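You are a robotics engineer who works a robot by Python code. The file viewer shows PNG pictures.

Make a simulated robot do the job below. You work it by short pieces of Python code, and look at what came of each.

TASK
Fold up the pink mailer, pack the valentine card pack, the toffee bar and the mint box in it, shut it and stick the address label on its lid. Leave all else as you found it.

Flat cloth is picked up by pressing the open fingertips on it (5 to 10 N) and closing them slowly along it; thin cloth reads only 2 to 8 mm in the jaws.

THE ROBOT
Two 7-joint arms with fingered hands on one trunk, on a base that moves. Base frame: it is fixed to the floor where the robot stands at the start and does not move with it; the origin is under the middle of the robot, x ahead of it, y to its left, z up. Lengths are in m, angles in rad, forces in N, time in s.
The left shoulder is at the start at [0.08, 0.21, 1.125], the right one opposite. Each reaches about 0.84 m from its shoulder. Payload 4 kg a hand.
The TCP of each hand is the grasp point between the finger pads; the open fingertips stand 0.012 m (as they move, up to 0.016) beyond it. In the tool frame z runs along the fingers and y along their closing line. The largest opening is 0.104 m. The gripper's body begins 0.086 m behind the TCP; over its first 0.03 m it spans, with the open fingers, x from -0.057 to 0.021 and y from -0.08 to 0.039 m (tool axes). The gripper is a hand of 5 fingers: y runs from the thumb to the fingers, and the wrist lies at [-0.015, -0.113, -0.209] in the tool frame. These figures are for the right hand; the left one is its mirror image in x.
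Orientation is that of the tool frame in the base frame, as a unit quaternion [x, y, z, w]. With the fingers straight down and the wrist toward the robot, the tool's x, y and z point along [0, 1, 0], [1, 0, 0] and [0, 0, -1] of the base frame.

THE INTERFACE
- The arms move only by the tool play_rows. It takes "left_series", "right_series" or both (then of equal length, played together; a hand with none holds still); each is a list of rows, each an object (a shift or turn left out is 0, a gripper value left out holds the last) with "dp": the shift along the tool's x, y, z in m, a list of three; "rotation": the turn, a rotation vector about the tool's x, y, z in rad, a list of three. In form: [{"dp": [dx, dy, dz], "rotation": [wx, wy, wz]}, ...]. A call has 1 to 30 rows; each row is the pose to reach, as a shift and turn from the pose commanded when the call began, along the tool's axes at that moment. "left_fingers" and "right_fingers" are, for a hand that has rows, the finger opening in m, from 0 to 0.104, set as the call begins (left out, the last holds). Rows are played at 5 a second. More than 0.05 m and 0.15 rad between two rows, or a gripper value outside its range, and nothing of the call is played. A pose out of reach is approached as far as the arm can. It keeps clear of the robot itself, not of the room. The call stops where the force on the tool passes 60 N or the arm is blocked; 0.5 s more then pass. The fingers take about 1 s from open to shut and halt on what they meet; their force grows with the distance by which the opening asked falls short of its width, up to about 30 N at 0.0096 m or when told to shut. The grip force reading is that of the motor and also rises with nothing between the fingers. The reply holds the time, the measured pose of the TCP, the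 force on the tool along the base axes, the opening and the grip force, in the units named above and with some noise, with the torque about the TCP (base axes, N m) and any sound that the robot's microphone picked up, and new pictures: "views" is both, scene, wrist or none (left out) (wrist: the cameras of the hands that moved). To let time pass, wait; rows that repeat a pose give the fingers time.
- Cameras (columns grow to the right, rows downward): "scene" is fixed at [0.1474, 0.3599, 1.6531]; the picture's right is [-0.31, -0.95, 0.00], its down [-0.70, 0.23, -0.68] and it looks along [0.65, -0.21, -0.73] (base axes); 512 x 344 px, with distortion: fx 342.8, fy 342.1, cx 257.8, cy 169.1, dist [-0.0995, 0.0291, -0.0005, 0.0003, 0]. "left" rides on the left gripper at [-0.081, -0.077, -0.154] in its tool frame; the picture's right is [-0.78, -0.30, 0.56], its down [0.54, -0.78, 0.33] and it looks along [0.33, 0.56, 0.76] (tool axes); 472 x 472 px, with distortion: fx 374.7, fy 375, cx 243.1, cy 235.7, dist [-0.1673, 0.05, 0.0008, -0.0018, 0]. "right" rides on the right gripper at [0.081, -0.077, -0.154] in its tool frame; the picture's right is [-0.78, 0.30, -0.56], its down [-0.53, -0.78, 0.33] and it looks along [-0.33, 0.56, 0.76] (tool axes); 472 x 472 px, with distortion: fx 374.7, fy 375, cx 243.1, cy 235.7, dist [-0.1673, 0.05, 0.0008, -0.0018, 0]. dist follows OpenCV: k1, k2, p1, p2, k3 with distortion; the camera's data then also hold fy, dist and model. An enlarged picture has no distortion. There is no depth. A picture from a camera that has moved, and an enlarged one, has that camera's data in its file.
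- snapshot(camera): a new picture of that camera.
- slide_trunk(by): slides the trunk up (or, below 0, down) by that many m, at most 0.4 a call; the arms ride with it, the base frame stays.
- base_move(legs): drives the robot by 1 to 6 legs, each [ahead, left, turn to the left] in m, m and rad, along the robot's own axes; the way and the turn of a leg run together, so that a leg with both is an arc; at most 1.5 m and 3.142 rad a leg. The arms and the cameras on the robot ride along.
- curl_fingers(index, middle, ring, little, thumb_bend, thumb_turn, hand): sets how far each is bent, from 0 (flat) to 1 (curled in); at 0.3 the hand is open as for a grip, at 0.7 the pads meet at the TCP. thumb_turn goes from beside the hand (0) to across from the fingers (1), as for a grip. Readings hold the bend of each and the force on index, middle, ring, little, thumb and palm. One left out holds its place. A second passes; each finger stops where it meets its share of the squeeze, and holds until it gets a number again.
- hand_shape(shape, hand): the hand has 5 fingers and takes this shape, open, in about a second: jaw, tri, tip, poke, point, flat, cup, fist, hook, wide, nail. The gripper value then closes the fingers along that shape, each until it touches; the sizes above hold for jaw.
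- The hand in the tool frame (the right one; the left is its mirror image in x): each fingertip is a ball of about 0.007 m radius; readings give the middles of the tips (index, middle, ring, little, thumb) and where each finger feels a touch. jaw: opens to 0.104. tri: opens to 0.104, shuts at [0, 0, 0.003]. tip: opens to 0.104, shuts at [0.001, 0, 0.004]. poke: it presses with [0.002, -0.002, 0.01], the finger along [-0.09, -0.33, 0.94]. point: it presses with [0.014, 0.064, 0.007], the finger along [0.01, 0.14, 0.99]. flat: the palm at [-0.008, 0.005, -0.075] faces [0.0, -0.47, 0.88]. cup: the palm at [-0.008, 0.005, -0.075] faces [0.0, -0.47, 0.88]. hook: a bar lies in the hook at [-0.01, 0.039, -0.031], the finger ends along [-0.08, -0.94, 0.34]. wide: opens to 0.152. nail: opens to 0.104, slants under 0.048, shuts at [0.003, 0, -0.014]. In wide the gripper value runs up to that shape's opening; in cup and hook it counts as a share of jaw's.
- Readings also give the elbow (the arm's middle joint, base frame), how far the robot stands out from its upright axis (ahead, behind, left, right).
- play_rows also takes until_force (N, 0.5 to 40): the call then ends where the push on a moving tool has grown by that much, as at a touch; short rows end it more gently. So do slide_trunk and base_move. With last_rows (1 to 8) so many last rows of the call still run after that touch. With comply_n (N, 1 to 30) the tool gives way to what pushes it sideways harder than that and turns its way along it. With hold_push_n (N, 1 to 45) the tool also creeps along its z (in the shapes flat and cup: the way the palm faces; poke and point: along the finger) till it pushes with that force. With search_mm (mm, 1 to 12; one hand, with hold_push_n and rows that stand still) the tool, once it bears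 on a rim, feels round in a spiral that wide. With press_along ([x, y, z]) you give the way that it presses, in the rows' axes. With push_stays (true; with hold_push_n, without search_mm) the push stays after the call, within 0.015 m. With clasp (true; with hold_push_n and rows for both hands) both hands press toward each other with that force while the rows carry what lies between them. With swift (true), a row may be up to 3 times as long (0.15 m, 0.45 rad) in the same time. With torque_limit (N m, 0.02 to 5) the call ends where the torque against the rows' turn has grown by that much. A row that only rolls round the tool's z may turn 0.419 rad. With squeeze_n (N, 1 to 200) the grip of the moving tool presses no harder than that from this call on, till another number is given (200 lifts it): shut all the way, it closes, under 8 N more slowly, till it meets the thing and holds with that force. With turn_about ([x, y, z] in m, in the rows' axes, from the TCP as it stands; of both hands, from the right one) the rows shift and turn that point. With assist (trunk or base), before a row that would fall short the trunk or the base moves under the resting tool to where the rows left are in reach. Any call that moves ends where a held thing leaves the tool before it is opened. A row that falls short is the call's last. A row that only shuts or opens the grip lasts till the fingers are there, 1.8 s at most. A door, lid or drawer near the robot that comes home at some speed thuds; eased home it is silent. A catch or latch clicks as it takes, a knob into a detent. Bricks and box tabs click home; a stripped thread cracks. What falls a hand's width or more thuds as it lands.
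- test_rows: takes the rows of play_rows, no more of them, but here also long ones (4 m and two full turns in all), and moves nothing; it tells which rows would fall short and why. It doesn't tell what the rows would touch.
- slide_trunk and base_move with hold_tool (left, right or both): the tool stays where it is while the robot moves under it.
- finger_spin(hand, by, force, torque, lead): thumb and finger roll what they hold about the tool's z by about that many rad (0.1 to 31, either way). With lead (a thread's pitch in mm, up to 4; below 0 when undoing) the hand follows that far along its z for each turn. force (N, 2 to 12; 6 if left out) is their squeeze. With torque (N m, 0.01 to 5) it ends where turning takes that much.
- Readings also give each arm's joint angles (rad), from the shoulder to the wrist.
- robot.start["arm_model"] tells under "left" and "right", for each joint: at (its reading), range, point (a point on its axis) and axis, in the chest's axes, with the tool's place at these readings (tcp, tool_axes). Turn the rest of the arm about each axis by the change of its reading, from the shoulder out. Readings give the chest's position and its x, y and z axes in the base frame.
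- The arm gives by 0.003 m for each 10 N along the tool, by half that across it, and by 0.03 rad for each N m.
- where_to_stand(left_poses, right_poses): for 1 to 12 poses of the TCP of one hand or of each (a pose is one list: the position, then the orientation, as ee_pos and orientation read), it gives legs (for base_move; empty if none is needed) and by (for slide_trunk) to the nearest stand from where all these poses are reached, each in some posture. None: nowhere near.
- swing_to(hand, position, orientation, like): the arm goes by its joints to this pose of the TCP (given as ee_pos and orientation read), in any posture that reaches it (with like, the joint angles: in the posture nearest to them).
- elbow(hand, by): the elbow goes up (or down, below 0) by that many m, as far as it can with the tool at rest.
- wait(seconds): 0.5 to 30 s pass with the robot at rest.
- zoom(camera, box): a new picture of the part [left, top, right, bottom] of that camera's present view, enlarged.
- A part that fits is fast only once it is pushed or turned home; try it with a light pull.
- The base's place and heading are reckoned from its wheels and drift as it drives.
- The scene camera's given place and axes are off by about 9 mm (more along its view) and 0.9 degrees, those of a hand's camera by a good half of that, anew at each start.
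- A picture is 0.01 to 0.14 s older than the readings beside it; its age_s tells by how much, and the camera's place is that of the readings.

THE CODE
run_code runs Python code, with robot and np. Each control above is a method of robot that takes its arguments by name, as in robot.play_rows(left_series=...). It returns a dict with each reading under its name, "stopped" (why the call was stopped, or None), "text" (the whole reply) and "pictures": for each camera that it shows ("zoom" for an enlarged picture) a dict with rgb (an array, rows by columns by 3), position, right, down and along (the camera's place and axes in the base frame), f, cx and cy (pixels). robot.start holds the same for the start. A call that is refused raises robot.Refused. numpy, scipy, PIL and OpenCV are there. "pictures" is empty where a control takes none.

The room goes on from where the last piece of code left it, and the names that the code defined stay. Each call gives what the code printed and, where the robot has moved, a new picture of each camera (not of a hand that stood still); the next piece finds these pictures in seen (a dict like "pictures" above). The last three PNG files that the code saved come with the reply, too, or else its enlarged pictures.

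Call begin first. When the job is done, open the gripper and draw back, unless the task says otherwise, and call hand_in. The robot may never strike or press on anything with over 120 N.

Request:
begin()

```text
The code runs in /workdir/runs/start0.
t: 0.0
left_ee_pos: [0.4094, 0.3652, 1.0044]
left_orientation: [0.707, 0.707, -0.001, 0.001]
left_wrist_force: [-0.5, 0.4, 0.1]
left_moment: [-0.02, 0.02, 0.01]
left_width: 0.1036
left_grasp_force: 0.1
left_shape: jaw
left_bend: [0.3, 0.3, 0.3, 0.3, 0.3, 0.97]
left_finger forces: [0.1, 0.1, 0.1, 0.1, 0.0, 0.0]
left_fingertips: [[-0.0054, 0.0581, 0.0041], [0.0103, 0.0589, 0.004], [0.0285, 0.0603, -0.0001], [0.0431, 0.0577, -0.0189], [0.0001, -0.0592, 0.0022]]
left_joint angles: [1.155, 0.995, -0.55, 2.018, 0.981, -2.014, 0.152]
left_elbow: [0.1672, 0.4366, 0.9484]
right_ee_pos: [0.5107, -0.0731, 1.0692]
right_orientation: [0.707, 0.707, -0.001, 0.001]
right_wrist_force: [-0.1, 0.7, 0.0]
right_moment: [0.01, -0.02, 0.01]
right_width: 0.1037
right_grasp_force: 0.1
right_shape: jaw
right_bend: [0.3, 0.3, 0.3, 0.3, 0.3, 0.97]
right_finger forces: [0.0, 0.0, 0.1, 0.0, 0.0, 0.0]
right_fingertips: [[0.0057, 0.058, 0.0026], [-0.0113, 0.0592, 0.0042], [-0.0282, 0.0592, 0.0007], [-0.043, 0.0575, -0.0192], [0.0004, -0.0593, 0.0025]]
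right_joint angles: [-0.759, 1.255, 0.487, 1.684, -0.815, -2.014, -0.25]
right_elbow: [0.2747, -0.011, 1.0157]
trunk travel left (down, up): [-0.5, 0.34]
robot x, y, heading: [0.0002, 0.001, 0.001]
stands out: [0.586, 0.27, 0.507, 0.3]
chest position: [0.0026, 0.0014, 1.1257]
chest axes: [[1.0, 0.0, -0.0024], [0.0, 1.0, -0.0015], [0.0024, 0.0015, 1.0]]
at 0 s; pictures: scene, right, left
```

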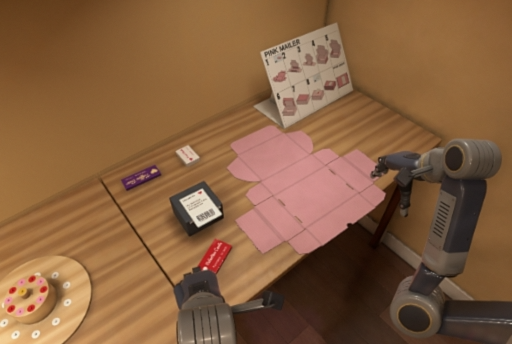

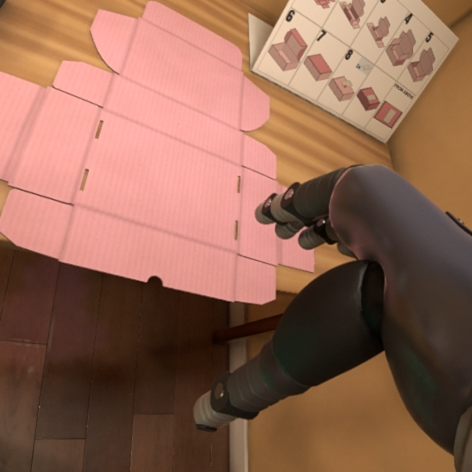

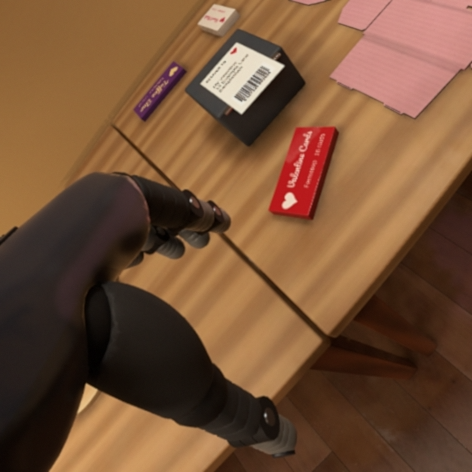

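```python
import json, os
from PIL import Image
print(robot.start.keys())
for k,v in robot.start['pictures'].items():
    print(k, {a:b for a,b in v.items() if a!='rgb'})
print(robot.start['arm_model'])
r=robot.zoom(camera='scene', box=[250,15,370,135])
print({a:b for a,b in r['pictures']['zoom'].items() if a!='rgb'}, r['pictures']['zoom']['rgb'].shape)
r=robot.zoom(camera='right', box=[240,0,470,160])
r=robot.zoom(camera='scene', box=[210,110,400,270])
```

```text
dict_keys(['stopped', 'text', 't', 'left_ee_pos', 'left_orientation', 'left_wrist_force', 'left_moment', 'left_width', 'left_grasp_force', 'left_shape', 'left_bend', 'left_finger forces', 'left_fingertips', 'left_joint angles', 'left_elbow', 'right_ee_pos', 'right_orientation', 'right_wrist_force', 'right_moment', 'right_width', 'right_grasp_force', 'right_shape', 'right_bend', 'right_finger forces', 'right_fingertips', 'right_joint angles', 'right_elbow', 'trunk travel left (down, up)', 'robot x, y, heading', 'stands out', 'chest position', 'chest axes', 'pictures', 'arm_model'])
scene {'position': array([0.1474, 0.3599, 1.6531]), 'right': array([-0.3092, -0.951 ,  0.    ]), 'down': array([-0.6966,  0.2265, -0.6808]), 'along': array([ 0.6475, -0.2105, -0.7324]), 'f': 342.8, 'cx': 257.8, 'cy': 169.1, 'fy': 342.1, 'dist': array([-0.0995,  0.0291, -0.0005,  0.0003,  0.    ]), 'model': 'radial', 'age_s': 0.036}
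right {'position': array([0.4314, 0.0093, 1.2251]), 'right': array([ 0.2971, -0.7753,  0.5573]), 'down': array([-0.7768, -0.5357, -0.3311]), 'along': array([ 0.5552, -0.3346, -0.7615]), 'f': 374.7, 'cx': 243.1, 'cy': 235.7, 'fy': 375.0, 'dist': array([-0.1673,  0.05  ,  0.0008, -0.0018,  0.    ]), 'model': 'radial', 'age_s': 0.034}
left {'position': array([0.3318, 0.2836, 1.1582]), 'right': array([-0.2978, -0.776 , -0.556 ]), 'down': array([-0.7777,  0.535 , -0.3303]), 'along': array([ 0.5537,  0.334 , -0.7628]), 'f': 374.7, 'cx': 243.1, 'cy': 235.7, 'fy': 375.0, 'dist': array([-0.1673,  0.05  ,  0.0008, -0.0018,  0.    ]), 'model': 'radial', 'age_s': 0.033}
{'left': {'at': [1.15628, 0.99449, -0.54995, 2.01708, 0.98035, -2.01341, 0.15237], 'range': [[-1.8675, 1.8675], [-1.15192, 2.16421], [-2.56563, 2.56563], [0.03491, 2.56563], [-2.86234, 2.86234], [-2.00713, 2.00713], [-3.00197, 3.00197]], 'point': [[0.0772, 0.2082, 0.0706], [0.0774, 0.2083, 0.0006], [0.1079, 0.2775, -0.0483], [0.1658, 0.4346, -0.1766], [0.1974, 0.4055, -0.0885], [0.2897, 0.3772, 0.0912], [0.332, 0.3773, 0.0355]], 'axis': [[-0.0024, -0.0015, 1.0], [0.9153, -0.4028, 0.0016], [-0.339, -0.7683, 0.543], [0.6667, -0.6034, -0.4376], [-0.4525, 0.1389, -0.8809], [-0.1208, -0.9882, -0.0937], [-0.6047, -0.0016, 0.7965]], 'slides': [False, False, False, False, False, False, False], 'tcp': [0.4039, 0.3626, -0.1176], 'tool_axes': [[0.0, 1.0, 0.002], [1.0, 0.0, 0.0036], [0.0036, 0.002, -1.0]]}, 'right': {'at': [-0.75957, 1.25454, 0.48764, 1.68477, -0.81594, -2.01376, -0.24993], 'range': [[-1.8675, 1.8675], [-1.15192, 2.16421], [-2.56563, 2.56563], [0.03491, 2.56563], [-2.86234, 2.86234], [-2.00713, 2.00713], [-3.00197, 3.00197]], 'point': [[0.0772, -0.2118, 0.07], [0.0774, -0.2116, 0.0], [0.1394, -0.1527, -0.0278],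 [0.2739, -0.0121, -0.1094], [0.3011, -0.0464, -0.0216], [0.3904, -0.0924, 0.1559], [0.4328, -0.0923, 0.1002]], 'axis': [[0.0024, 0.0015, -1.0], [0.6887, -0.7251, 0.0006], [0.6899, 0.655, -0.3084], [0.5038, -0.7403, -0.4452], [0.438, -0.2253, 0.8703], [-0.1971, -0.9686, -0.1515], [0.6047, 0.0016, -0.7965]], 'slides': [False, False, False, False, False, False, False], 'tcp': [0.5046, -0.077, -0.0528], 'tool_axes': [[0.0, 1.0, 0.002], [1.0, 0.0, 0.0036], [0.0036, 0.002, -1.0]]}}
{'position': array([0.1474, 0.3599, 1.6531]), 'right': array([-0.3092, -0.951 ,  0.    ]), 'down': array([-0.6966,  0.2265, -0.6808]), 'along': array([ 0.6475, -0.2105, -0.7324]), 'f': 949.4, 'cx': 107.0, 'cy': 440.1, 'age_s': 0.036} (346, 512, 3)
at 0 s; pictures: 002_zoom.png, 003_zoom.png, 004_zoom.png
```

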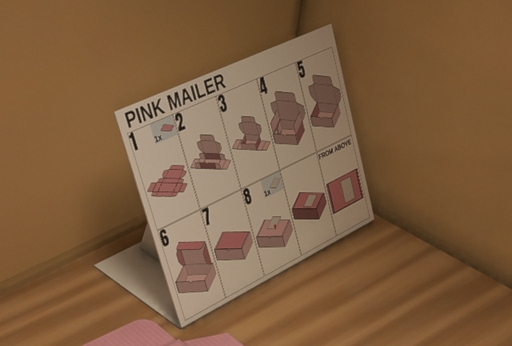

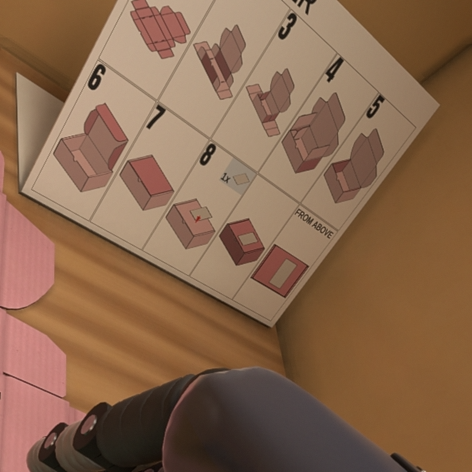

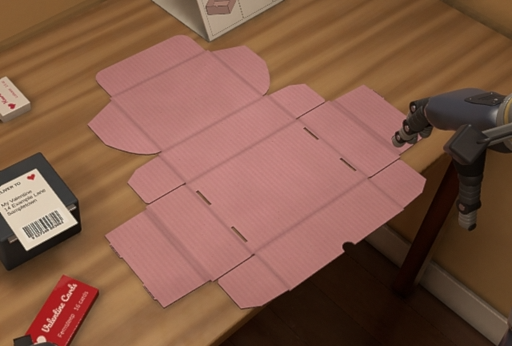

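```python
def Z(cam, box, name=None):
    r=robot.zoom(camera=cam, box=[int(b) for b in box]); p=r['pictures']['zoom']
    if name: Image.fromarray(p['rgb']).save(name)
    return p
a=Z('scene',[262,50,312,100]); b=Z('scene',[295,35,345,85]); c=Z('scene',[270,80,320,130]); d=Z('scene',[308,60,358,110])
print(a['rgb'].shape)
im=np.vstack([np.hstack([a['rgb'],b['rgb']]),np.hstack([c['rgb'],d['rgb']])])
Image.fromarray(im).resize((im.shape[1]*3//2,im.shape[0]*3//2),Image.LANCZOS).save('i1.png')
a=Z('right',[290,0,370,70]); b=Z('right',[365,10,445,90]); c=Z('right',[260,15,340,95]); d=Z('right',[330,55,410,135])
print(a['rgb'].shape,b['rgb'].shape)
ims=[np.array(Image.fromarray(x['rgb']).resize((500,500),Image.LANCZOS)) for x in (a,b,c,d)]
im=np.vstack([np.hstack(ims[:2]),np.hstack(ims[2:])])
Image.fromarray(im).save('i2.png')
```

```text
(346, 512, 3)
(472, 472, 3) (472, 472, 3)
at 0 s; pictures: i1.png, i2.png
```

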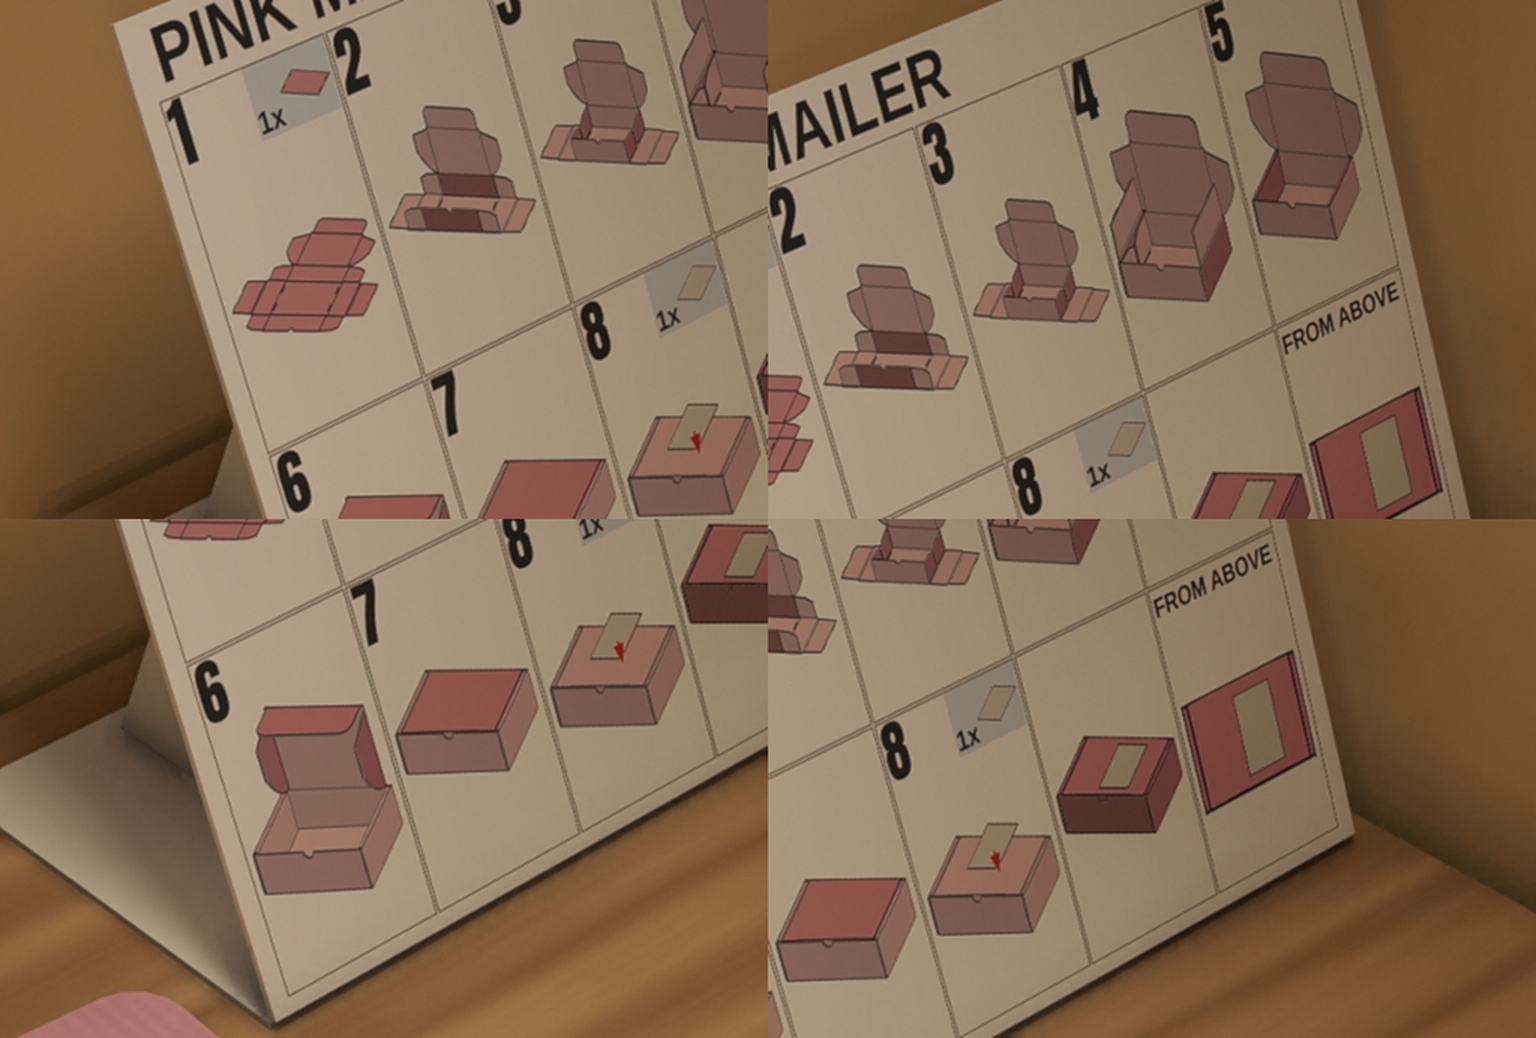

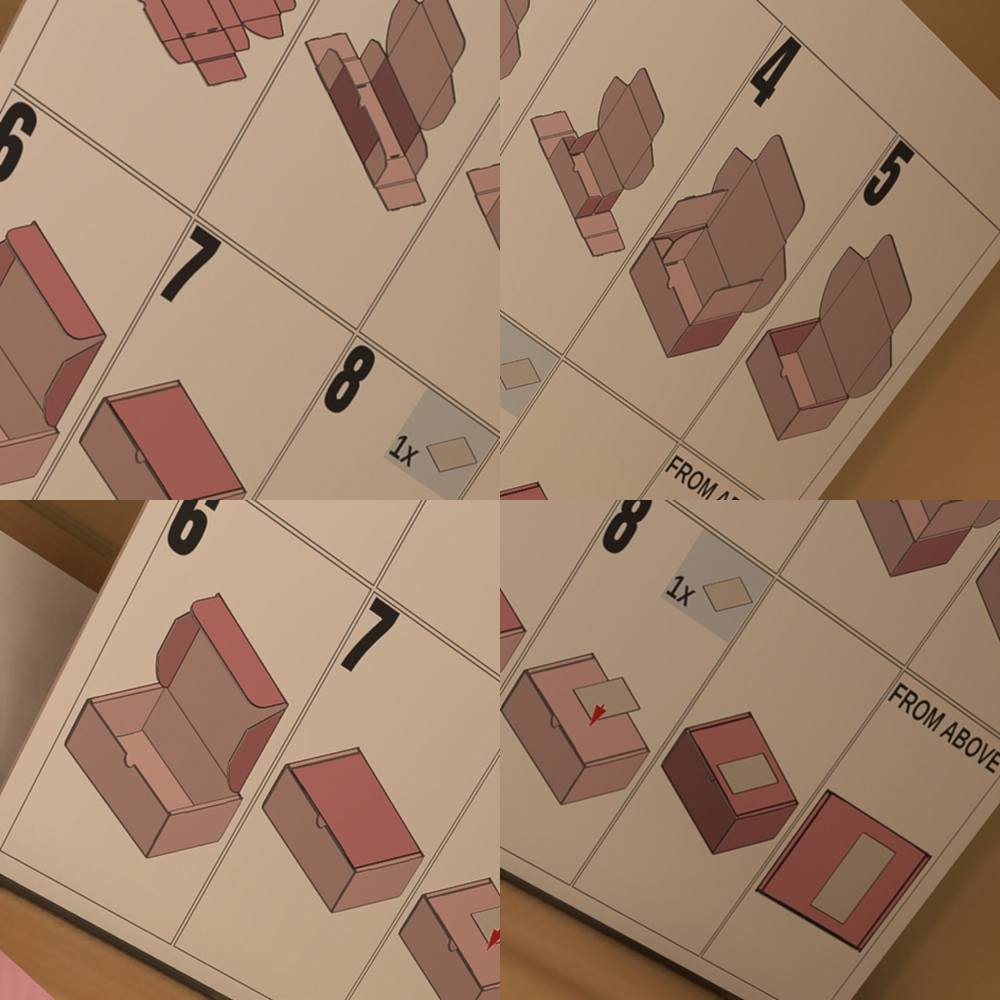

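```python
import cv2
from scipy.spatial.transform import Rotation as Rot
def ray(p,u,v):
    fx=p['f']; fy=p.get('fy',fx)
    if 'dist' in p and p['dist'] is not None:
        K=np.array([[fx,0,p['cx']],[0,fy,p['cy']],[0,0,1.]])
        x,y=cv2.undistortPointsIter(np.array([[[u,v]]],float),K,np.array(p['dist'],float),None,None,(3,50,1e-9))[0,0]
    else:
        x=(u-p['cx'])/fx; y=(v-p['cy'])/fy
    d=x*np.array(p['right'])+y*np.array(p['down'])+np.array(p['along'])
    return np.array(p['position']), d/np.linalg.norm(d)
def onz(p,u,v,z):
    o,d=ray(p,u,v); return o+d*(z-o[2])/d[2]
def onplane(p,u,v,pt,n):
    o,d=ray(p,u,v); n=np.array(n,float); return o+d*np.dot(np.array(pt)-o,n)/np.dot(d,n)
def tri(*obs):
    A=np.zeros((3,3)); b=np.zeros(3); rs=[]
    for p,u,v in obs:
        o,d=ray(p,u,v); M=np.eye(3)-np.outer(d,d); A+=M; b+=M@o; rs.append((o,M))
    X=np.linalg.solve(A,b)
    return X,[round(float(np.linalg.norm(M@(X-o))),4) for o,M in rs]
def proj(p,X):
    X=np.atleast_2d(np.array(X,float))-np.array(p['position'])
    c=np.stack([X@np.array(p['right']),X@np.array(p['down']),X@np.array(p['along'])],1)
    x=c[:,0]/c[:,2]; y=c[:,1]/c[:,2]
    if 'dist' in p and p['dist'] is not None:
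        k1,k2,p1,p2,k3=p['dist']; r2=x*x+y*y; f=1+k1*r2+k2*r2*r2+k3*r2**3
        x,y=x*f+2*p1*x*y+p2*(r2+2*x*x), y*f+p1*(r2+2*y*y)+2*p2*x*y
    return np.stack([p['f']*x+p['cx'],p.get('fy',p['f'])*y+p['cy']],1)
np.set_printoptions(precision=4,suppress=True,linewidth=160)
zs1=Z('scene',[215,180,335,262],'a.png')
zr1=Z('right',[0,0,320,320],'b.png')
zl1=Z('left',[130,0,470,240],'c.png')
```

```text
at 0 s; pictures: a.png, b.png, c.png
```

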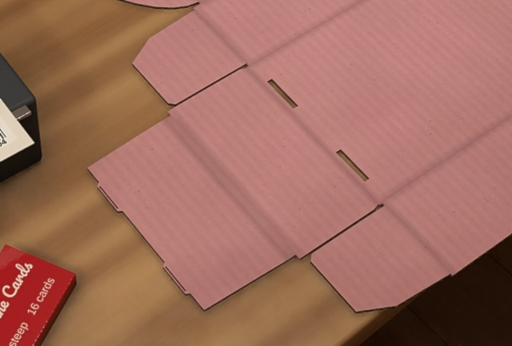

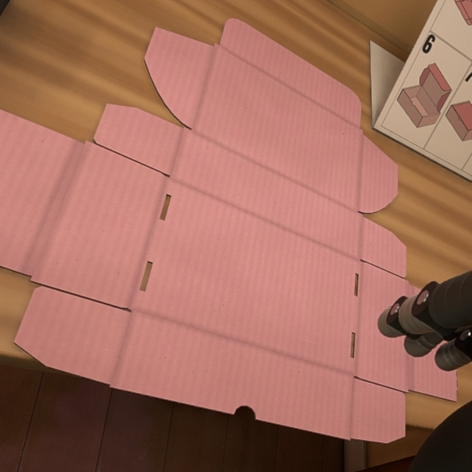

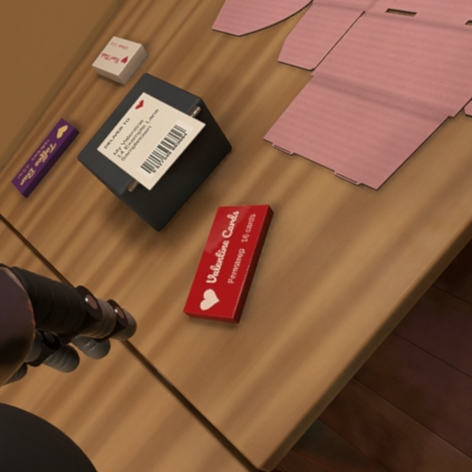

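```python
print(tri((zs1,204,309),(zl1,377,189)))
print(tri((zs1,88,168),(zl1,264,138)))
print(tri((zs1,383,205),(zr1,130,310)))
print(tri((zs1,247,65),(zr1,169,176)))
print(tri((zs1,172,104),(zr1,93,141),(zl1,312,69)))
print(tri((zs1,452,275),(zr1,110,386)))
```

```text
(array([0.5902, 0.1999, 0.8013]), [0.0016, 0.0016])
(array([0.7223, 0.2429, 0.8022]), [0.0021, 0.0021])
(array([0.6504, 0.0439, 0.7674]), [0.0025, 0.0025])
(array([0.8035, 0.0941, 0.7712]), [0.0043, 0.0043])
(array([0.7759, 0.1626, 0.784 ]), [0.0052, 0.0024, 0.003])
(array([0.5816, 0.0199, 0.7644]), [0.0008, 0.0008])
at 0 s; pictures: none, as the robot has not moved
```

```python
def topdown(p,z,x0,x1,y0,y1,res=0.001,grid=0.05,name=None):
    xs=np.arange(x1,x0,-res); ys=np.arange(y1,y0,-res)
    X,Y=np.meshgrid(xs,ys,indexing='ij')
    P=np.stack([X.ravel(),Y.ravel(),np.full(X.size,z)],1)
    uv=proj(p,P).reshape(X.shape+(2,)).astype(np.float32)
    dep=((P-p['position'])@p['along']).reshape(X.shape)
    uv[dep<0.01]=-10
    im=cv2.remap(np.ascontiguousarray(p['rgb']),uv[...,0],uv[...,1],cv2.INTER_CUBIC)
    if grid:
        ov=im.copy()
        for gx in np.arange(np.ceil(x0/grid)*grid,x1,grid):
            r=int(round((x1-gx)/res)); cv2.line(ov,(0,r),(im.shape[1],r),(0,255,255),1); cv2.putText(im,'%.2f'%gx,(2,r-2),0,0.4,(255,255,255),1)
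        for gy in np.arange(np.ceil(y0/grid)*grid,y1,grid):
            c=int(round((y1-gy)/res)); cv2.line(ov,(c,0),(c,im.shape[0]),(0,255,255),1); cv2.putText(im,'%.2f'%gy,(c+2,12),0,0.4,(255,255,255),1)
        im=cv2.addWeighted(im,0.75,ov,0.25,0)
    if name: Image.fromarray(im).save(name)
    return im
zs=Z('scene',[90,70,450,312])
_=topdown(zs,0.78,0.4,1.35,-0.55,0.7,name='a.png')
```

```text
at 0 s; pictures: a.png
```

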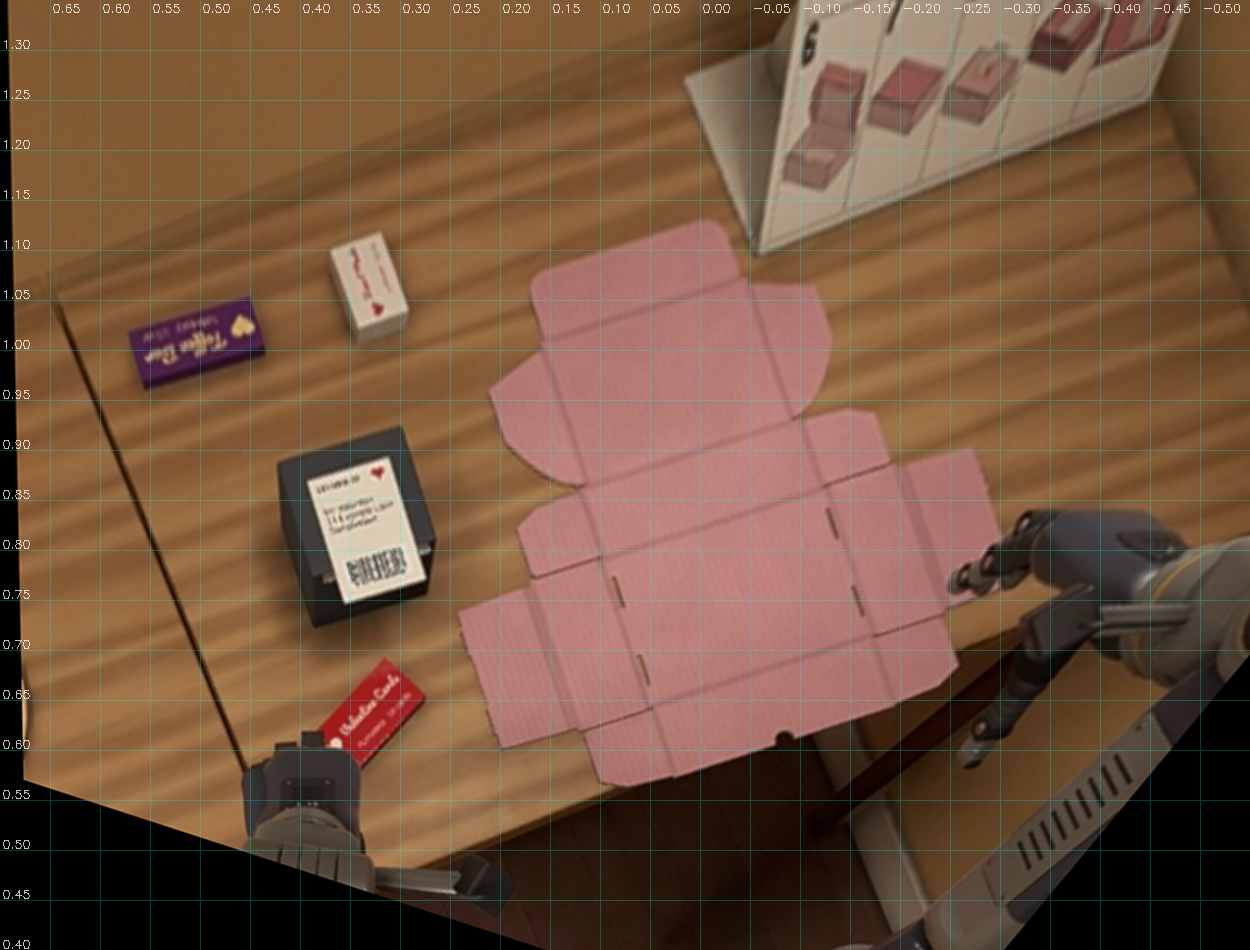

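```python
print(robot.start['text'][:300])
S={'r':robot.start}
CMD={}
def pose_of(r,h): return np.array(r[h+'_ee_pos'],float), Rot.from_quat(r[h+'_orientation']).as_matrix()
def sync(h=None):
    for k in (['left','right'] if h is None else [h]): CMD[k]=pose_of(S['r'],k)
sync()
def upd(r):
    S['r']=r; return r
def show(r=None,hs=('left','right'),full=False):
    r=r or S['r']
    if r.get('stopped'): print('STOPPED:',r['stopped'])
    for h in hs:
        print(h,'p',np.array(r[h+'_ee_pos']),'q',np.array(r[h+'_orientation']),'F',r[h+'_wrist_force'],'w',r[h+'_width'],'g',r[h+'_grasp_force'],'ff',r[h+'_finger forces'])
        if full: print('   j',r[h+'_joint angles'],'elbow',r[h+'_elbow'],'tips',r[h+'_fingertips'],'bend',r[h+'_bend'])
r=upd(robot.slide_trunk(by=0.1)); sync(); print(r['text'])
```

```text
t: 0.0
left_ee_pos: [0.4094, 0.3652, 1.0044]
left_orientation: [0.707, 0.707, -0.001, 0.001]
left_wrist_force: [-0.5, 0.4, 0.1]
left_moment: [-0.02, 0.02, 0.01]
left_width: 0.1036
left_grasp_force: 0.1
left_shape: jaw
left_bend: [0.3, 0.3, 0.3, 0.3, 0.3, 0.97]
left_finger forces: [0.1, 0.1, 0.1, 0.1
t: 1.8
left_ee_pos: [0.4086, 0.3662, 1.1021]
left_orientation: [0.707, 0.707, -0.002, 0.0]
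left_wrist_force: [-0.8, 0.2, 0.5]
left_moment: [0.01, -0.03, 0.01]
left_width: 0.1036
left_grasp_force: 0.0
left_shape: jaw
left_bend: [0.3, 0.3, 0.3, 0.3, 0.3, 0.97]
left_finger forces: [0.0, 0.0, 0.0, 0.0, 0.0, 0.0]
left_fingertips: [[-0.0054, 0.0581, 0.0041], [0.0103, 0.0589, 0.004], [0.0285, 0.0603, -0.0001], [0.0431, 0.0577, -0.0189], [0.0001, -0.0592, 0.0022]]
left_joint angles: [1.159, 0.993, -0.552, 2.016, 0.981, -2.012, 0.152]
left_elbow: [0.166, 0.4349, 1.0481]
right_ee_pos: [0.509, -0.0731, 1.1694]
right_orientation: [0.707, 0.707, -0.001, 0.001]
right_wrist_force: [-0.1, -0.2, 0.1]
right_moment: [0.01, 0.02, -0.02]
right_width: 0.1037
right_grasp_force: 0.1
right_shape: jaw
right_bend: [0.3, 0.3, 0.3, 0.3, 0.3, 0.97]
right_finger forces: [0.0, 0.0, 0.0, 0.1, 0.0, 0.2]
right_fingertips: [[0.0057, 0.058, 0.0026], [-0.0113, 0.0592, 0.0042], [-0.0282, 0.0592, 0.0007], [-0.043, 0.0575, -0.0192], [0.0004, -0.0593, 0.0025]]
right_joint angles: [-0.763, 1.255, 0.49, 1.684, -0.819, -2.011, -0.251]
right_elbow: [0.2763, -0.0116, 1.1159]
trunk travel left (down, up): [-0.6, 0.24]
robot x, y, heading: [0.0002, 0.001, 0.001]
stands out: [0.586, 0.27, 0.508, 0.299]
chest position: [0.0028, 0.0003, 1.2244]
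chest axes: [[1.0, 0.0, -0.0024], [0.0, 1.0, -0.0016], [0.0024, 0.0016, 1.0]]
at 2 s; pictures: scene, right, left
```

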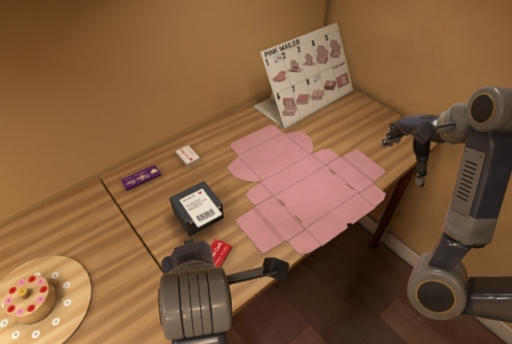

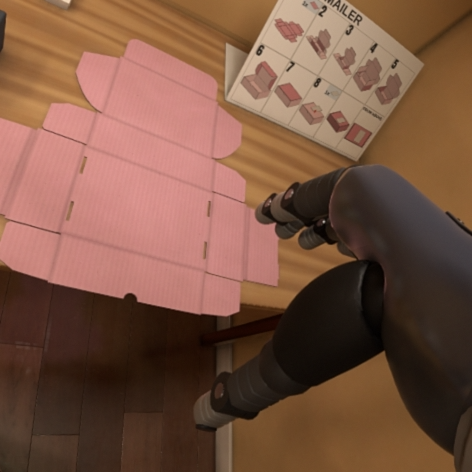

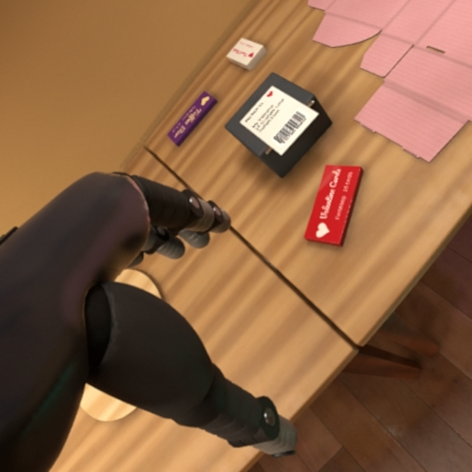

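```python
r=upd(robot.base_move(legs=[[0,-0.22,0],[0.0,0,0.33]])); print(r['text']); 
print({a:b for a,b in r['pictures']['scene'].items() if a!='rgb'})
```

```text
t: 4.9
left_ee_pos: [0.264, 0.2606, 1.1038]
left_orientation: [0.579, 0.815, -0.001, 0.0]
left_wrist_force: [-0.4, 0.4, 0.0]
left_moment: [-0.02, -0.04, -0.01]
left_width: 0.1036
left_grasp_force: 0.1
left_shape: jaw
left_bend: [0.3, 0.3, 0.3, 0.3, 0.3, 0.97]
left_finger forces: [0.0, 0.0, 0.0, 0.0, 0.1, 0.0]
left_fingertips: [[-0.0054, 0.0581, 0.0041], [0.0103, 0.0589, 0.004], [0.0285, 0.0603, -0.0001], [0.0431, 0.0577, -0.0189], [0.0001, -0.0592, 0.0022]]
left_joint angles: [1.159, 0.995, -0.55, 2.016, 0.983, -2.012, 0.152]
left_elbow: [0.0121, 0.2483, 1.0473]
right_ee_pos: [0.505, -0.1214, 1.1702]
right_orientation: [0.579, 0.816, -0.001, 0.0]
right_wrist_force: [0.5, 0.1, 0.2]
right_moment: [-0.01, 0.0, -0.01]
right_width: 0.1037
right_grasp_force: 0.1
right_shape: jaw
right_bend: [0.3, 0.3, 0.3, 0.3, 0.3, 0.97]
right_finger forces: [0.1, 0.0, 0.0, 0.0, 0.0, 0.0]
right_fingertips: [[0.0057, 0.058, 0.0026], [-0.0113, 0.0592, 0.0042], [-0.0282, 0.0592, 0.0007], [-0.043, 0.0575, -0.0192], [0.0004, -0.0593, 0.0025]]
right_joint angles: [-0.763, 1.257, 0.49, 1.684, -0.82, -2.012, -0.251]
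right_elbow: [0.2629, -0.1379, 1.1134]
trunk travel left (down, up): [-0.6, 0.24]
robot x, y, heading: [-0.0035, -0.2212, 0.337]
stands out: [0.586, 0.27, 0.508, 0.299]
chest position: [0.0016, -0.2178, 1.2258]
chest axes: [[0.944, 0.33, -0.0022], [-0.33, 0.944, -0.0019], [0.0014, 0.0025, 1.0]]
{'position': array([0.1474, 0.3599, 1.6531]), 'right': array([-0.3092, -0.951 ,  0.    ]), 'down': array([-0.6966,  0.2265, -0.6808]), 'along': array([ 0.6475, -0.2105, -0.7324]), 'f': 342.8, 'cx': 257.8, 'cy': 169.1, 'fy': 342.1, 'dist': array([-0.0995,  0.0291, -0.0005,  0.0003,  0.    ]), 'model': 'radial', 'age_s': 0.02}
at 5 s; pictures: scene, right, left
```

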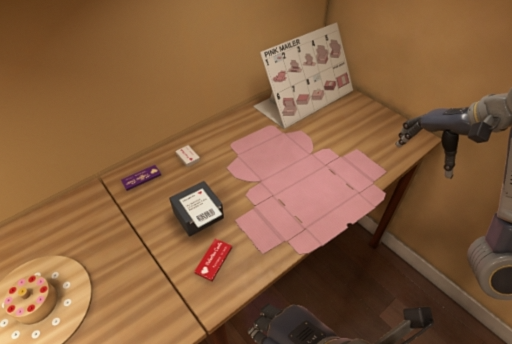

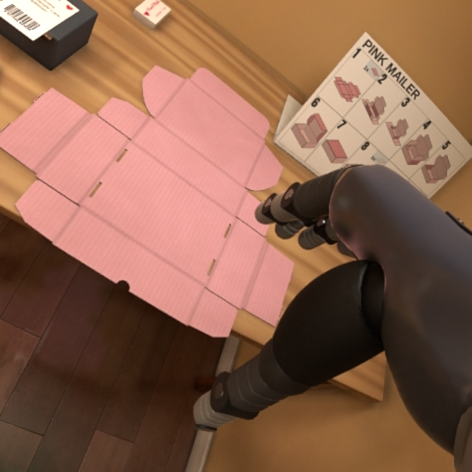

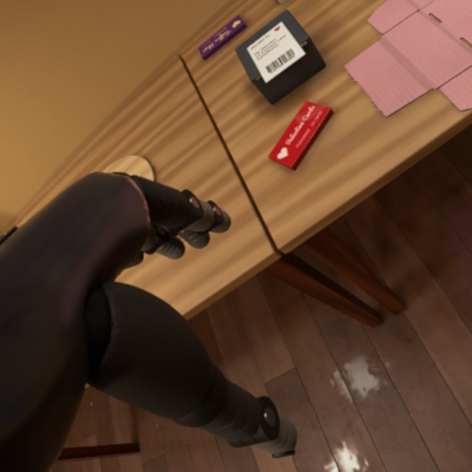

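```python
sync()
TH=np.radians(20.)
def uv(P,th=TH): return np.array([P[0]*np.cos(th)+P[1]*np.sin(th), -P[0]*np.sin(th)+P[1]*np.cos(th), P[2]])
p=seen['right']
for q in [(226,338),(196,450)]: print('floor/wall',uv(onz(p,*q,0)))
p=seen['scene']
for q in [(352,224),(415,268)]: print('floor/wall',uv(onz(p,*q,0)))
for q in [(443,140),(206,334),(100,178),(300,262),(358,89)]: print('table',uv(onz(p,*q,0.78)))
AM=robot.start['arm_model']
def fk_chest(h,q,links=False):
    m=AM[h]; T=np.eye(4); pts=[]; axs=[]
    for i in range(7):
        a=np.array(m['axis'][i]); a=a/np.linalg.norm(a); pt=np.array(m['point'][i])
        pts.append(T[:3,:3]@pt+T[:3,3]); axs.append(T[:3,:3]@a)
        R=Rot.from_rotvec(a*(q[i]-m['at'][i])).as_matrix(); Ti=np.eye(4); Ti[:3,:3]=R; Ti[:3,3]=pt-R@pt
        T=T@Ti
    P=T[:3,:3]@np.array(m['tcp'])+T[:3,3]; Rm=T[:3,:3]@Rot.from_matrix(np.array(m['tool_axes']).T).as_matrix()
    return (P,Rm,np.array(pts),np.array(axs)) if links else (P,Rm)
def chest(r=None):
    r=r or S['r']; return np.array(r['chest position']), Rot.from_matrix(np.array(r['chest axes']).T).as_matrix()
def fk(h,q,ch=None):
    c,Rc=ch or chest(); P,Rm,pts,axs=fk_chest(h,q,True); return c+Rc@P, Rc@Rm, c+pts@Rc.T, axs@Rc.T
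for h in ['left','right']:
    P,Rm,pts,axs=fk(h,S['r'][h+'_joint angles']); print(P,S['r'][h+'_ee_pos']); print(pts); print((pts-P)@Rm)
```

```text
floor/wall [ 0.8378 -0.8863 -0.    ]
floor/wall [ 0.4033 -0.9179  0.    ]
floor/wall [ 0.7951 -0.82    0.    ]
floor/wall [ 0.3927 -0.8733  0.    ]
table [ 0.579  -0.8755  0.78  ]
table [0.5446 0.2274 0.78  ]
table [1.2046 0.2451 0.78  ]
table [ 0.5483 -0.0861  0.78  ]
table [ 1.0125 -0.874   0.78  ]
[0.2627 0.2579 1.1068] [0.264, 0.2606, 1.1038]
[[0.0059 0.0044 1.2958]
 [0.0059 0.0044 1.2258]
 [0.0116 0.0797 1.1768]
 [0.0138 0.2468 1.0481]
 [0.0534 0.2302 1.1362]
 [0.1502 0.2347 1.3157]
 [0.1901 0.2486 1.26  ]]
[[-0.1547 -0.3258 -0.1895]
 [-0.1546 -0.3259 -0.1195]
 [-0.0854 -0.2958 -0.0705]
 [ 0.0718 -0.2387  0.0581]
 [ 0.0429 -0.2067 -0.0299]
 [ 0.015  -0.1134 -0.2092]
 [ 0.015  -0.0713 -0.1533]]
[ 0.503  -0.1236  1.1725] [0.505, -0.1214, 1.1702]
[[ 0.1445 -0.3921  1.296 ]
 [ 0.1445 -0.392   1.226 ]
 [ 0.1833 -0.3158  1.1982]
 [ 0.2632 -0.1384  1.1165]
 [ 0.3005 -0.1617  1.2042]
 [ 0.4005 -0.1754  1.3815]
 [ 0.4404 -0.1615  1.3257]]
[[-0.135  -0.4268 -0.1243]
 [-0.135  -0.4269 -0.0543]
 [-0.0759 -0.3652 -0.0264]
 [ 0.0652 -0.2313  0.0556]
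 [ 0.0309 -0.2037 -0.0321]
 [-0.015  -0.1134 -0.2091]
 [-0.015  -0.0712 -0.1533]]
at 5 s; pictures: none, as the robot has not moved
```

```python
r=upd(robot.base_move(legs=[[0.235,-0.05,0]])); sync(); show(full=True); print(r['robot x, y, heading'])
r=upd(robot.slide_trunk(by=0.05)); sync()
```

```text
left p [0.4969 0.2861 1.1031] q [ 0.576  0.817 -0.002  0.   ] F [-0.2, -0.7, 0.1] w 0.1036 g 0.1 ff [0.0, 0.1, 0.1, 0.1, 0.1, 0.0]
   j [1.157, 0.995, -0.552, 2.016, 0.983, -2.012, 0.154] elbow [0.2444, 0.2723, 1.046] tips [[-0.0054, 0.0581, 0.0041], [0.0103, 0.0589, 0.004], [0.0285, 0.0603, -0.0001], [0.0431, 0.0577, -0.0189], [0.0001, -0.0592, 0.0022]] bend [0.3, 0.3, 0.3, 0.3, 0.3, 0.97]
right p [ 0.7404 -0.0953  1.1684] q [ 0.577  0.817 -0.003 -0.001] F [0.2, 0.0, -0.2] w 0.1037 g 0.0 ff [0.1, 0.0, 0.1, 0.1, 0.0, 0.0]
   j [-0.761, 1.257, 0.49, 1.682, -0.82, -2.012, -0.253] elbow [0.4951, -0.112, 1.1141] tips [[0.0057, 0.058, 0.0026], [-0.0113, 0.0592, 0.0042], [-0.0282, 0.0592, 0.0007], [-0.043, 0.0575, -0.0192], [0.0004, -0.0593, 0.0025]] bend [0.3, 0.3, 0.3, 0.3, 0.3, 0.97]
[0.2347, -0.1958, 0.343]
at 9 s; pictures: scene, right, left
```

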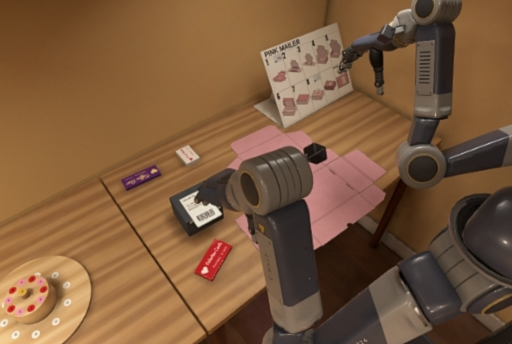

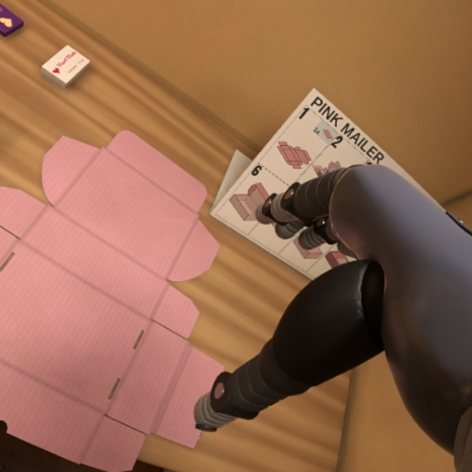

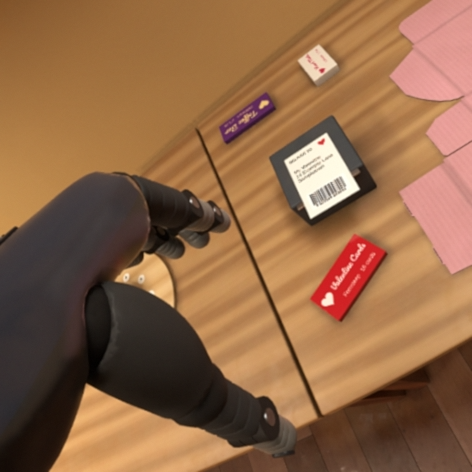

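```python
from scipy.optimize import least_squares
RW=Rot.from_euler('z',TH).as_matrix()   # W -> base
def W2B(p): return RW@np.array(p,float)
def B2W(p): return RW.T@np.array(p,float)
R0=np.array([[0,1,0],[1,0,0],[0,0,-1.]])
def Rz(d): return Rot.from_euler('z',d,degrees=True).as_matrix()
def Ry(d): return Rot.from_euler('y',d,degrees=True).as_matrix()
def Rx(d): return Rot.from_euler('x',d,degrees=True).as_matrix()
def ori(yaw=0,pitch=0,roll=0,spin=0):
    # pitch>0: fingers tilt forward (along heading); roll>0: fingers tilt to left of heading; spin about tool z
    return Rz(yaw)@Ry(-pitch)@Rx(roll)@R0@Rz(spin)
def cur(h,r=None):
    p,R=pose_of(r or S['r'],h); return B2W(p), RW.T@R
def chestW(r=None):
    c,Rc=chest(r); return B2W(c), RW.T@Rc
def ik(h,p,R,q0=None,ch=None,elbow_out=None,w=0.02):
    ch=ch or chestW(); q0=np.array(S['r'][h+'_joint angles'] if q0 is None else q0,float)
    rg=np.array(AM[h]['range']); lo=rg[:,0]+0.02; hi=rg[:,1]-0.02
    def f(q,w):
        P,Rm=fk(h,q,ch)[:2]
        return np.r_[(P-p)*10,Rot.from_matrix(R.T@Rm).as_rotvec()*2,w*(q-q0)]
    s=least_squares(f,np.clip(q0,lo+1e-4,hi-1e-4),bounds=(lo,hi),args=(w,))
    s=least_squares(f,s.x,bounds=(lo,hi),args=(w*0.05,))
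    e=f(s.x,0); return s.x, np.linalg.norm(e[:3])/10, np.linalg.norm(e[3:6])/2
def interp(p0,Ra,wps,step=0.03,rstep=0.12):
    out=[]
    for p1,R1 in wps:
        p1=np.array(p1,float); rv=Rot.from_matrix(Ra.T@R1).as_rotvec()
        n=max(1,int(np.ceil(max(np.linalg.norm(p1-p0)/step,np.linalg.norm(rv)/rstep)-1e-6)))
        for i in range(1,n+1):
            out.append((p0+(p1-p0)*i/n, Ra@Rot.from_rotvec(rv*i/n).as_matrix()))
        p0,Ra=p1,R1
    return out
def rows_from(p0,Ra,poses):
    return [{'dp':[float(x) for x in Ra.T@(p-p0)],'rotation':[float(x) for x in Rot.from_matrix(Ra.T@R).as_rotvec()]} for p,R in poses]
CW={h:cur(h) for h in ('left','right')}
def sync(h=None):
    for k in (['left','right'] if h is None else [h]): CW[k]=cur(k)
def run(L=None,R=None,step=0.03,rstep=0.12,meas=True,lf=None,rf=None,quiet=False,**kw):
    """L,R: lists of (p,R) waypoints in W"""
    seq={}
    for h,w in (('left',L),('right',R)):
        if w is None: continue
        if meas is True or meas==h: sync(h)
        seq[h]=interp(*CW[h],w,step,rstep)
    n=max(len(v) for v in seq.values())
    for h in seq:
        m=len(seq[h])
        if m<n:
            if len((L if h=='left' else R))==1:
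                p0,Ra=CW[h]; p1,R1=seq[h][-1]; rv=Rot.from_matrix(Ra.T@R1).as_rotvec()
                seq[h]=[(p0+(p1-p0)*i/n, Ra@Rot.from_rotvec(rv*i/n).as_matrix()) for i in range(1,n+1)]
            else: seq[h]+= [seq[h][-1]]*(n-m)
    for i in range(0,n,30):
        a=dict(kw)
        for h in seq: a[h+'_series']=rows_from(*CW[h],seq[h][i:i+30])
        if lf is not None: a['left_fingers']=lf
        if rf is not None: a['right_fingers']=rf
        r=upd(robot.play_rows(**a))
        for h in seq: CW[h]=seq[h][min(i+29,n-1)]
        if r['stopped']:
            for h in seq: sync(h)
            if not quiet: print('STOPPED:',r['stopped'])
            break
    extra=extra_text(r)
    if extra and not quiet: print(extra)
    return r
def extra_text(r):
    return ' | '.join(l for l in r['text'].split('\n') if not l.startswith(('t:','left_','right_','trunk travel','robot x','stands out','chest ')))
def go(h,p,R=None,f=None,**kw):
    if R is None: R=(cur(h)[1] if kw.get('meas',True) else CW[h][1])
    return run(L=[(p,R)],lf=f,**kw) if h=='left' else run(R=[(p,R)],rf=f,**kw)
def path(h,wps,f=None,**kw):
    return run(L=wps,lf=f,**kw) if h=='left' else run(R=wps,rf=f,**kw)
def test(h,wps):
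    p0,Ra=cur(h); r=robot.test_rows(**{h+'_series':rows_from(p0,Ra,[(np.array(p,float),R) for p,R in wps])}); return r['text']
def swing(h,p,R,like=None):
    a=dict(hand=h,position=[float(x) for x in W2B(p)],orientation=[float(x) for x in Rot.from_matrix(RW@R).as_quat()])
    if like is not None: a['like']=[float(x) for x in like]
    r=upd(robot.swing_to(**a)); sync(h)
    if r['stopped']: print('STOPPED',r['stopped'])
    e=extra_text(r)
    if e: print(e)
    return r
def st(hs=('left','right'),full=False):
    r=S['r']
    if isinstance(hs,str): hs=(hs,)
    for h in hs:
        p,R=cur(h); print(h,'p',p,'z',R[:,2].round(2),'y',R[:,1].round(2),'F',B2W(r[h+'_wrist_force']).round(1),'w',r[h+'_width'],'ff',r[h+'_finger forces'])
        if full: print('   j',r[h+'_joint angles'],'elbow',B2W(r[h+'_elbow']),'bend',r[h+'_bend'])
st(full=True); print(chestW())
print(ik('right',np.array([0.55,-0.45,1.05]),ori(20,15),q0=[-1.15,0.99,0.55,2.0,-0.98,-1.9,-0.15]))
print(ik('left',np.array([0.55,-0.1,1.05]),ori(-20,15)))
print(test('right',[([0.55,-0.45,1.05],ori(20,15))]))
```

```text
left p [0.5635 0.0999 1.1524] z [-0. -0. -1.] y [ 1.   -0.01 -0.  ] F [-0.2  0.1 -0.4] w 0.1036 ff [0.1, 0.1, 0.0, 0.0, 0.0, 0.0]
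   j [1.157, 0.993, -0.552, 2.018, 0.981, -2.014, 0.154] elbow [0.3209 0.1726 1.0949] bend [0.3, 0.3, 0.3, 0.3, 0.3, 0.97]
right p [ 0.6623 -0.3405  1.2184] z [-0.01 -0.   -1.  ] y [ 1.   -0.01 -0.01] F [-0.   1.4  0. ] w 0.1037 ff [0.0, 0.0, 0.0, 0.1, 0.0, 0.0]
   j [-0.763, 1.257, 0.492, 1.682, -0.82, -2.011, -0.253] elbow [ 0.4281 -0.2763  1.167 ] bend [0.3, 0.3, 0.3, 0.3, 0.3, 0.97]
(array([ 0.157 , -0.2604,  1.2741]), array([[ 1.    ,  0.0064,  0.0024],
       [-0.0064,  1.    ,  0.0015],
       [-0.0024, -0.0015,  1.    ]]))
(array([-1.0509,  0.5534,  1.5119,  2.3923,  0.1678, -1.8393, -0.8858]), np.float64(1.526957662623186e-07), np.float64(1.1219201555869188e-06))
(array([ 0.9874,  0.0964, -0.8697,  2.4183,  0.4074, -1.6022, -0.2239]), np.float64(1.3988960619388493e-07), np.float64(9.177850677395542e-07))
every row is in reach
right fingertips at the last pose, as now bent (base frame): [[0.71, -0.195, 1.063], [0.722, -0.207, 1.063], [0.732, -0.221, 1.066], [0.736, -0.237, 1.084], [0.627, -0.273, 1.033]]
at 9 s; pictures: scene
```

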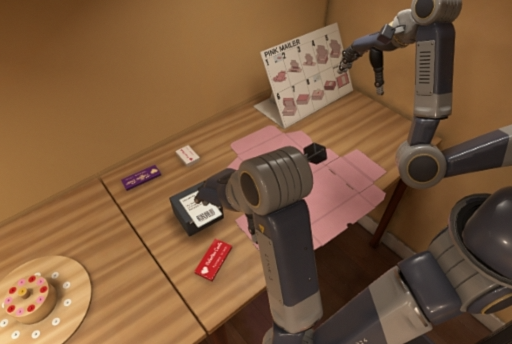

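```python
CAL=[]
def grab(cam):
    r=robot.snapshot(camera=cam); p=r['pictures'][cam]; return p
def toW(p):
    q=dict(p)
    for k in ('position','right','down','along'): q[k]=B2W(p[k])
    return q
q,_,_=ik('right',np.array([0.58,-0.45,1.08]),ori(10,10),q0=[-1.15,0.99,0.55,2.0,-0.98,-1.9,-0.15])
print(q)
swing('right',[0.58,-0.45,1.08],ori(10,10),like=q); st(full=True)
r=robot.snapshot(camera='right'); print(r.keys()); print(r['text'][:200])
```

```text
[-0.8511  0.6748  1.0681  2.3133 -0.2114 -1.8769 -0.6753]
left p [0.5637 0.0998 1.1528] z [-0. -0. -1.] y [ 1.   -0.01 -0.  ] F [-1.   0.6  0. ] w 0.1036 ff [0.0, 0.1, 0.0, 0.1, 0.0, 0.0]
   j [1.155, 0.995, -0.552, 2.016, 0.981, -2.014, 0.154] elbow [0.3227 0.1722 1.0961] bend [0.3, 0.3, 0.3, 0.3, 0.3, 0.97]
right p [ 0.5822 -0.4487  1.0798] z [ 0.17  0.03 -0.99] y [0.97 0.17 0.17] F [-0.  -0.1 -0.1] w 0.1037 ff [0.1, 0.0, 0.0, 0.0, 0.1, 0.0]
   j [-1.011, 0.969, 1.318, 2.309, -0.428, -1.773, -0.977] elbow [ 0.347  -0.2595  1.0996] bend [0.3, 0.3, 0.3, 0.3, 0.3, 0.97]
dict_keys(['stopped', 'text', 'taken', 'pictures'])
taken
at 11 s; pictures: scene, right
```

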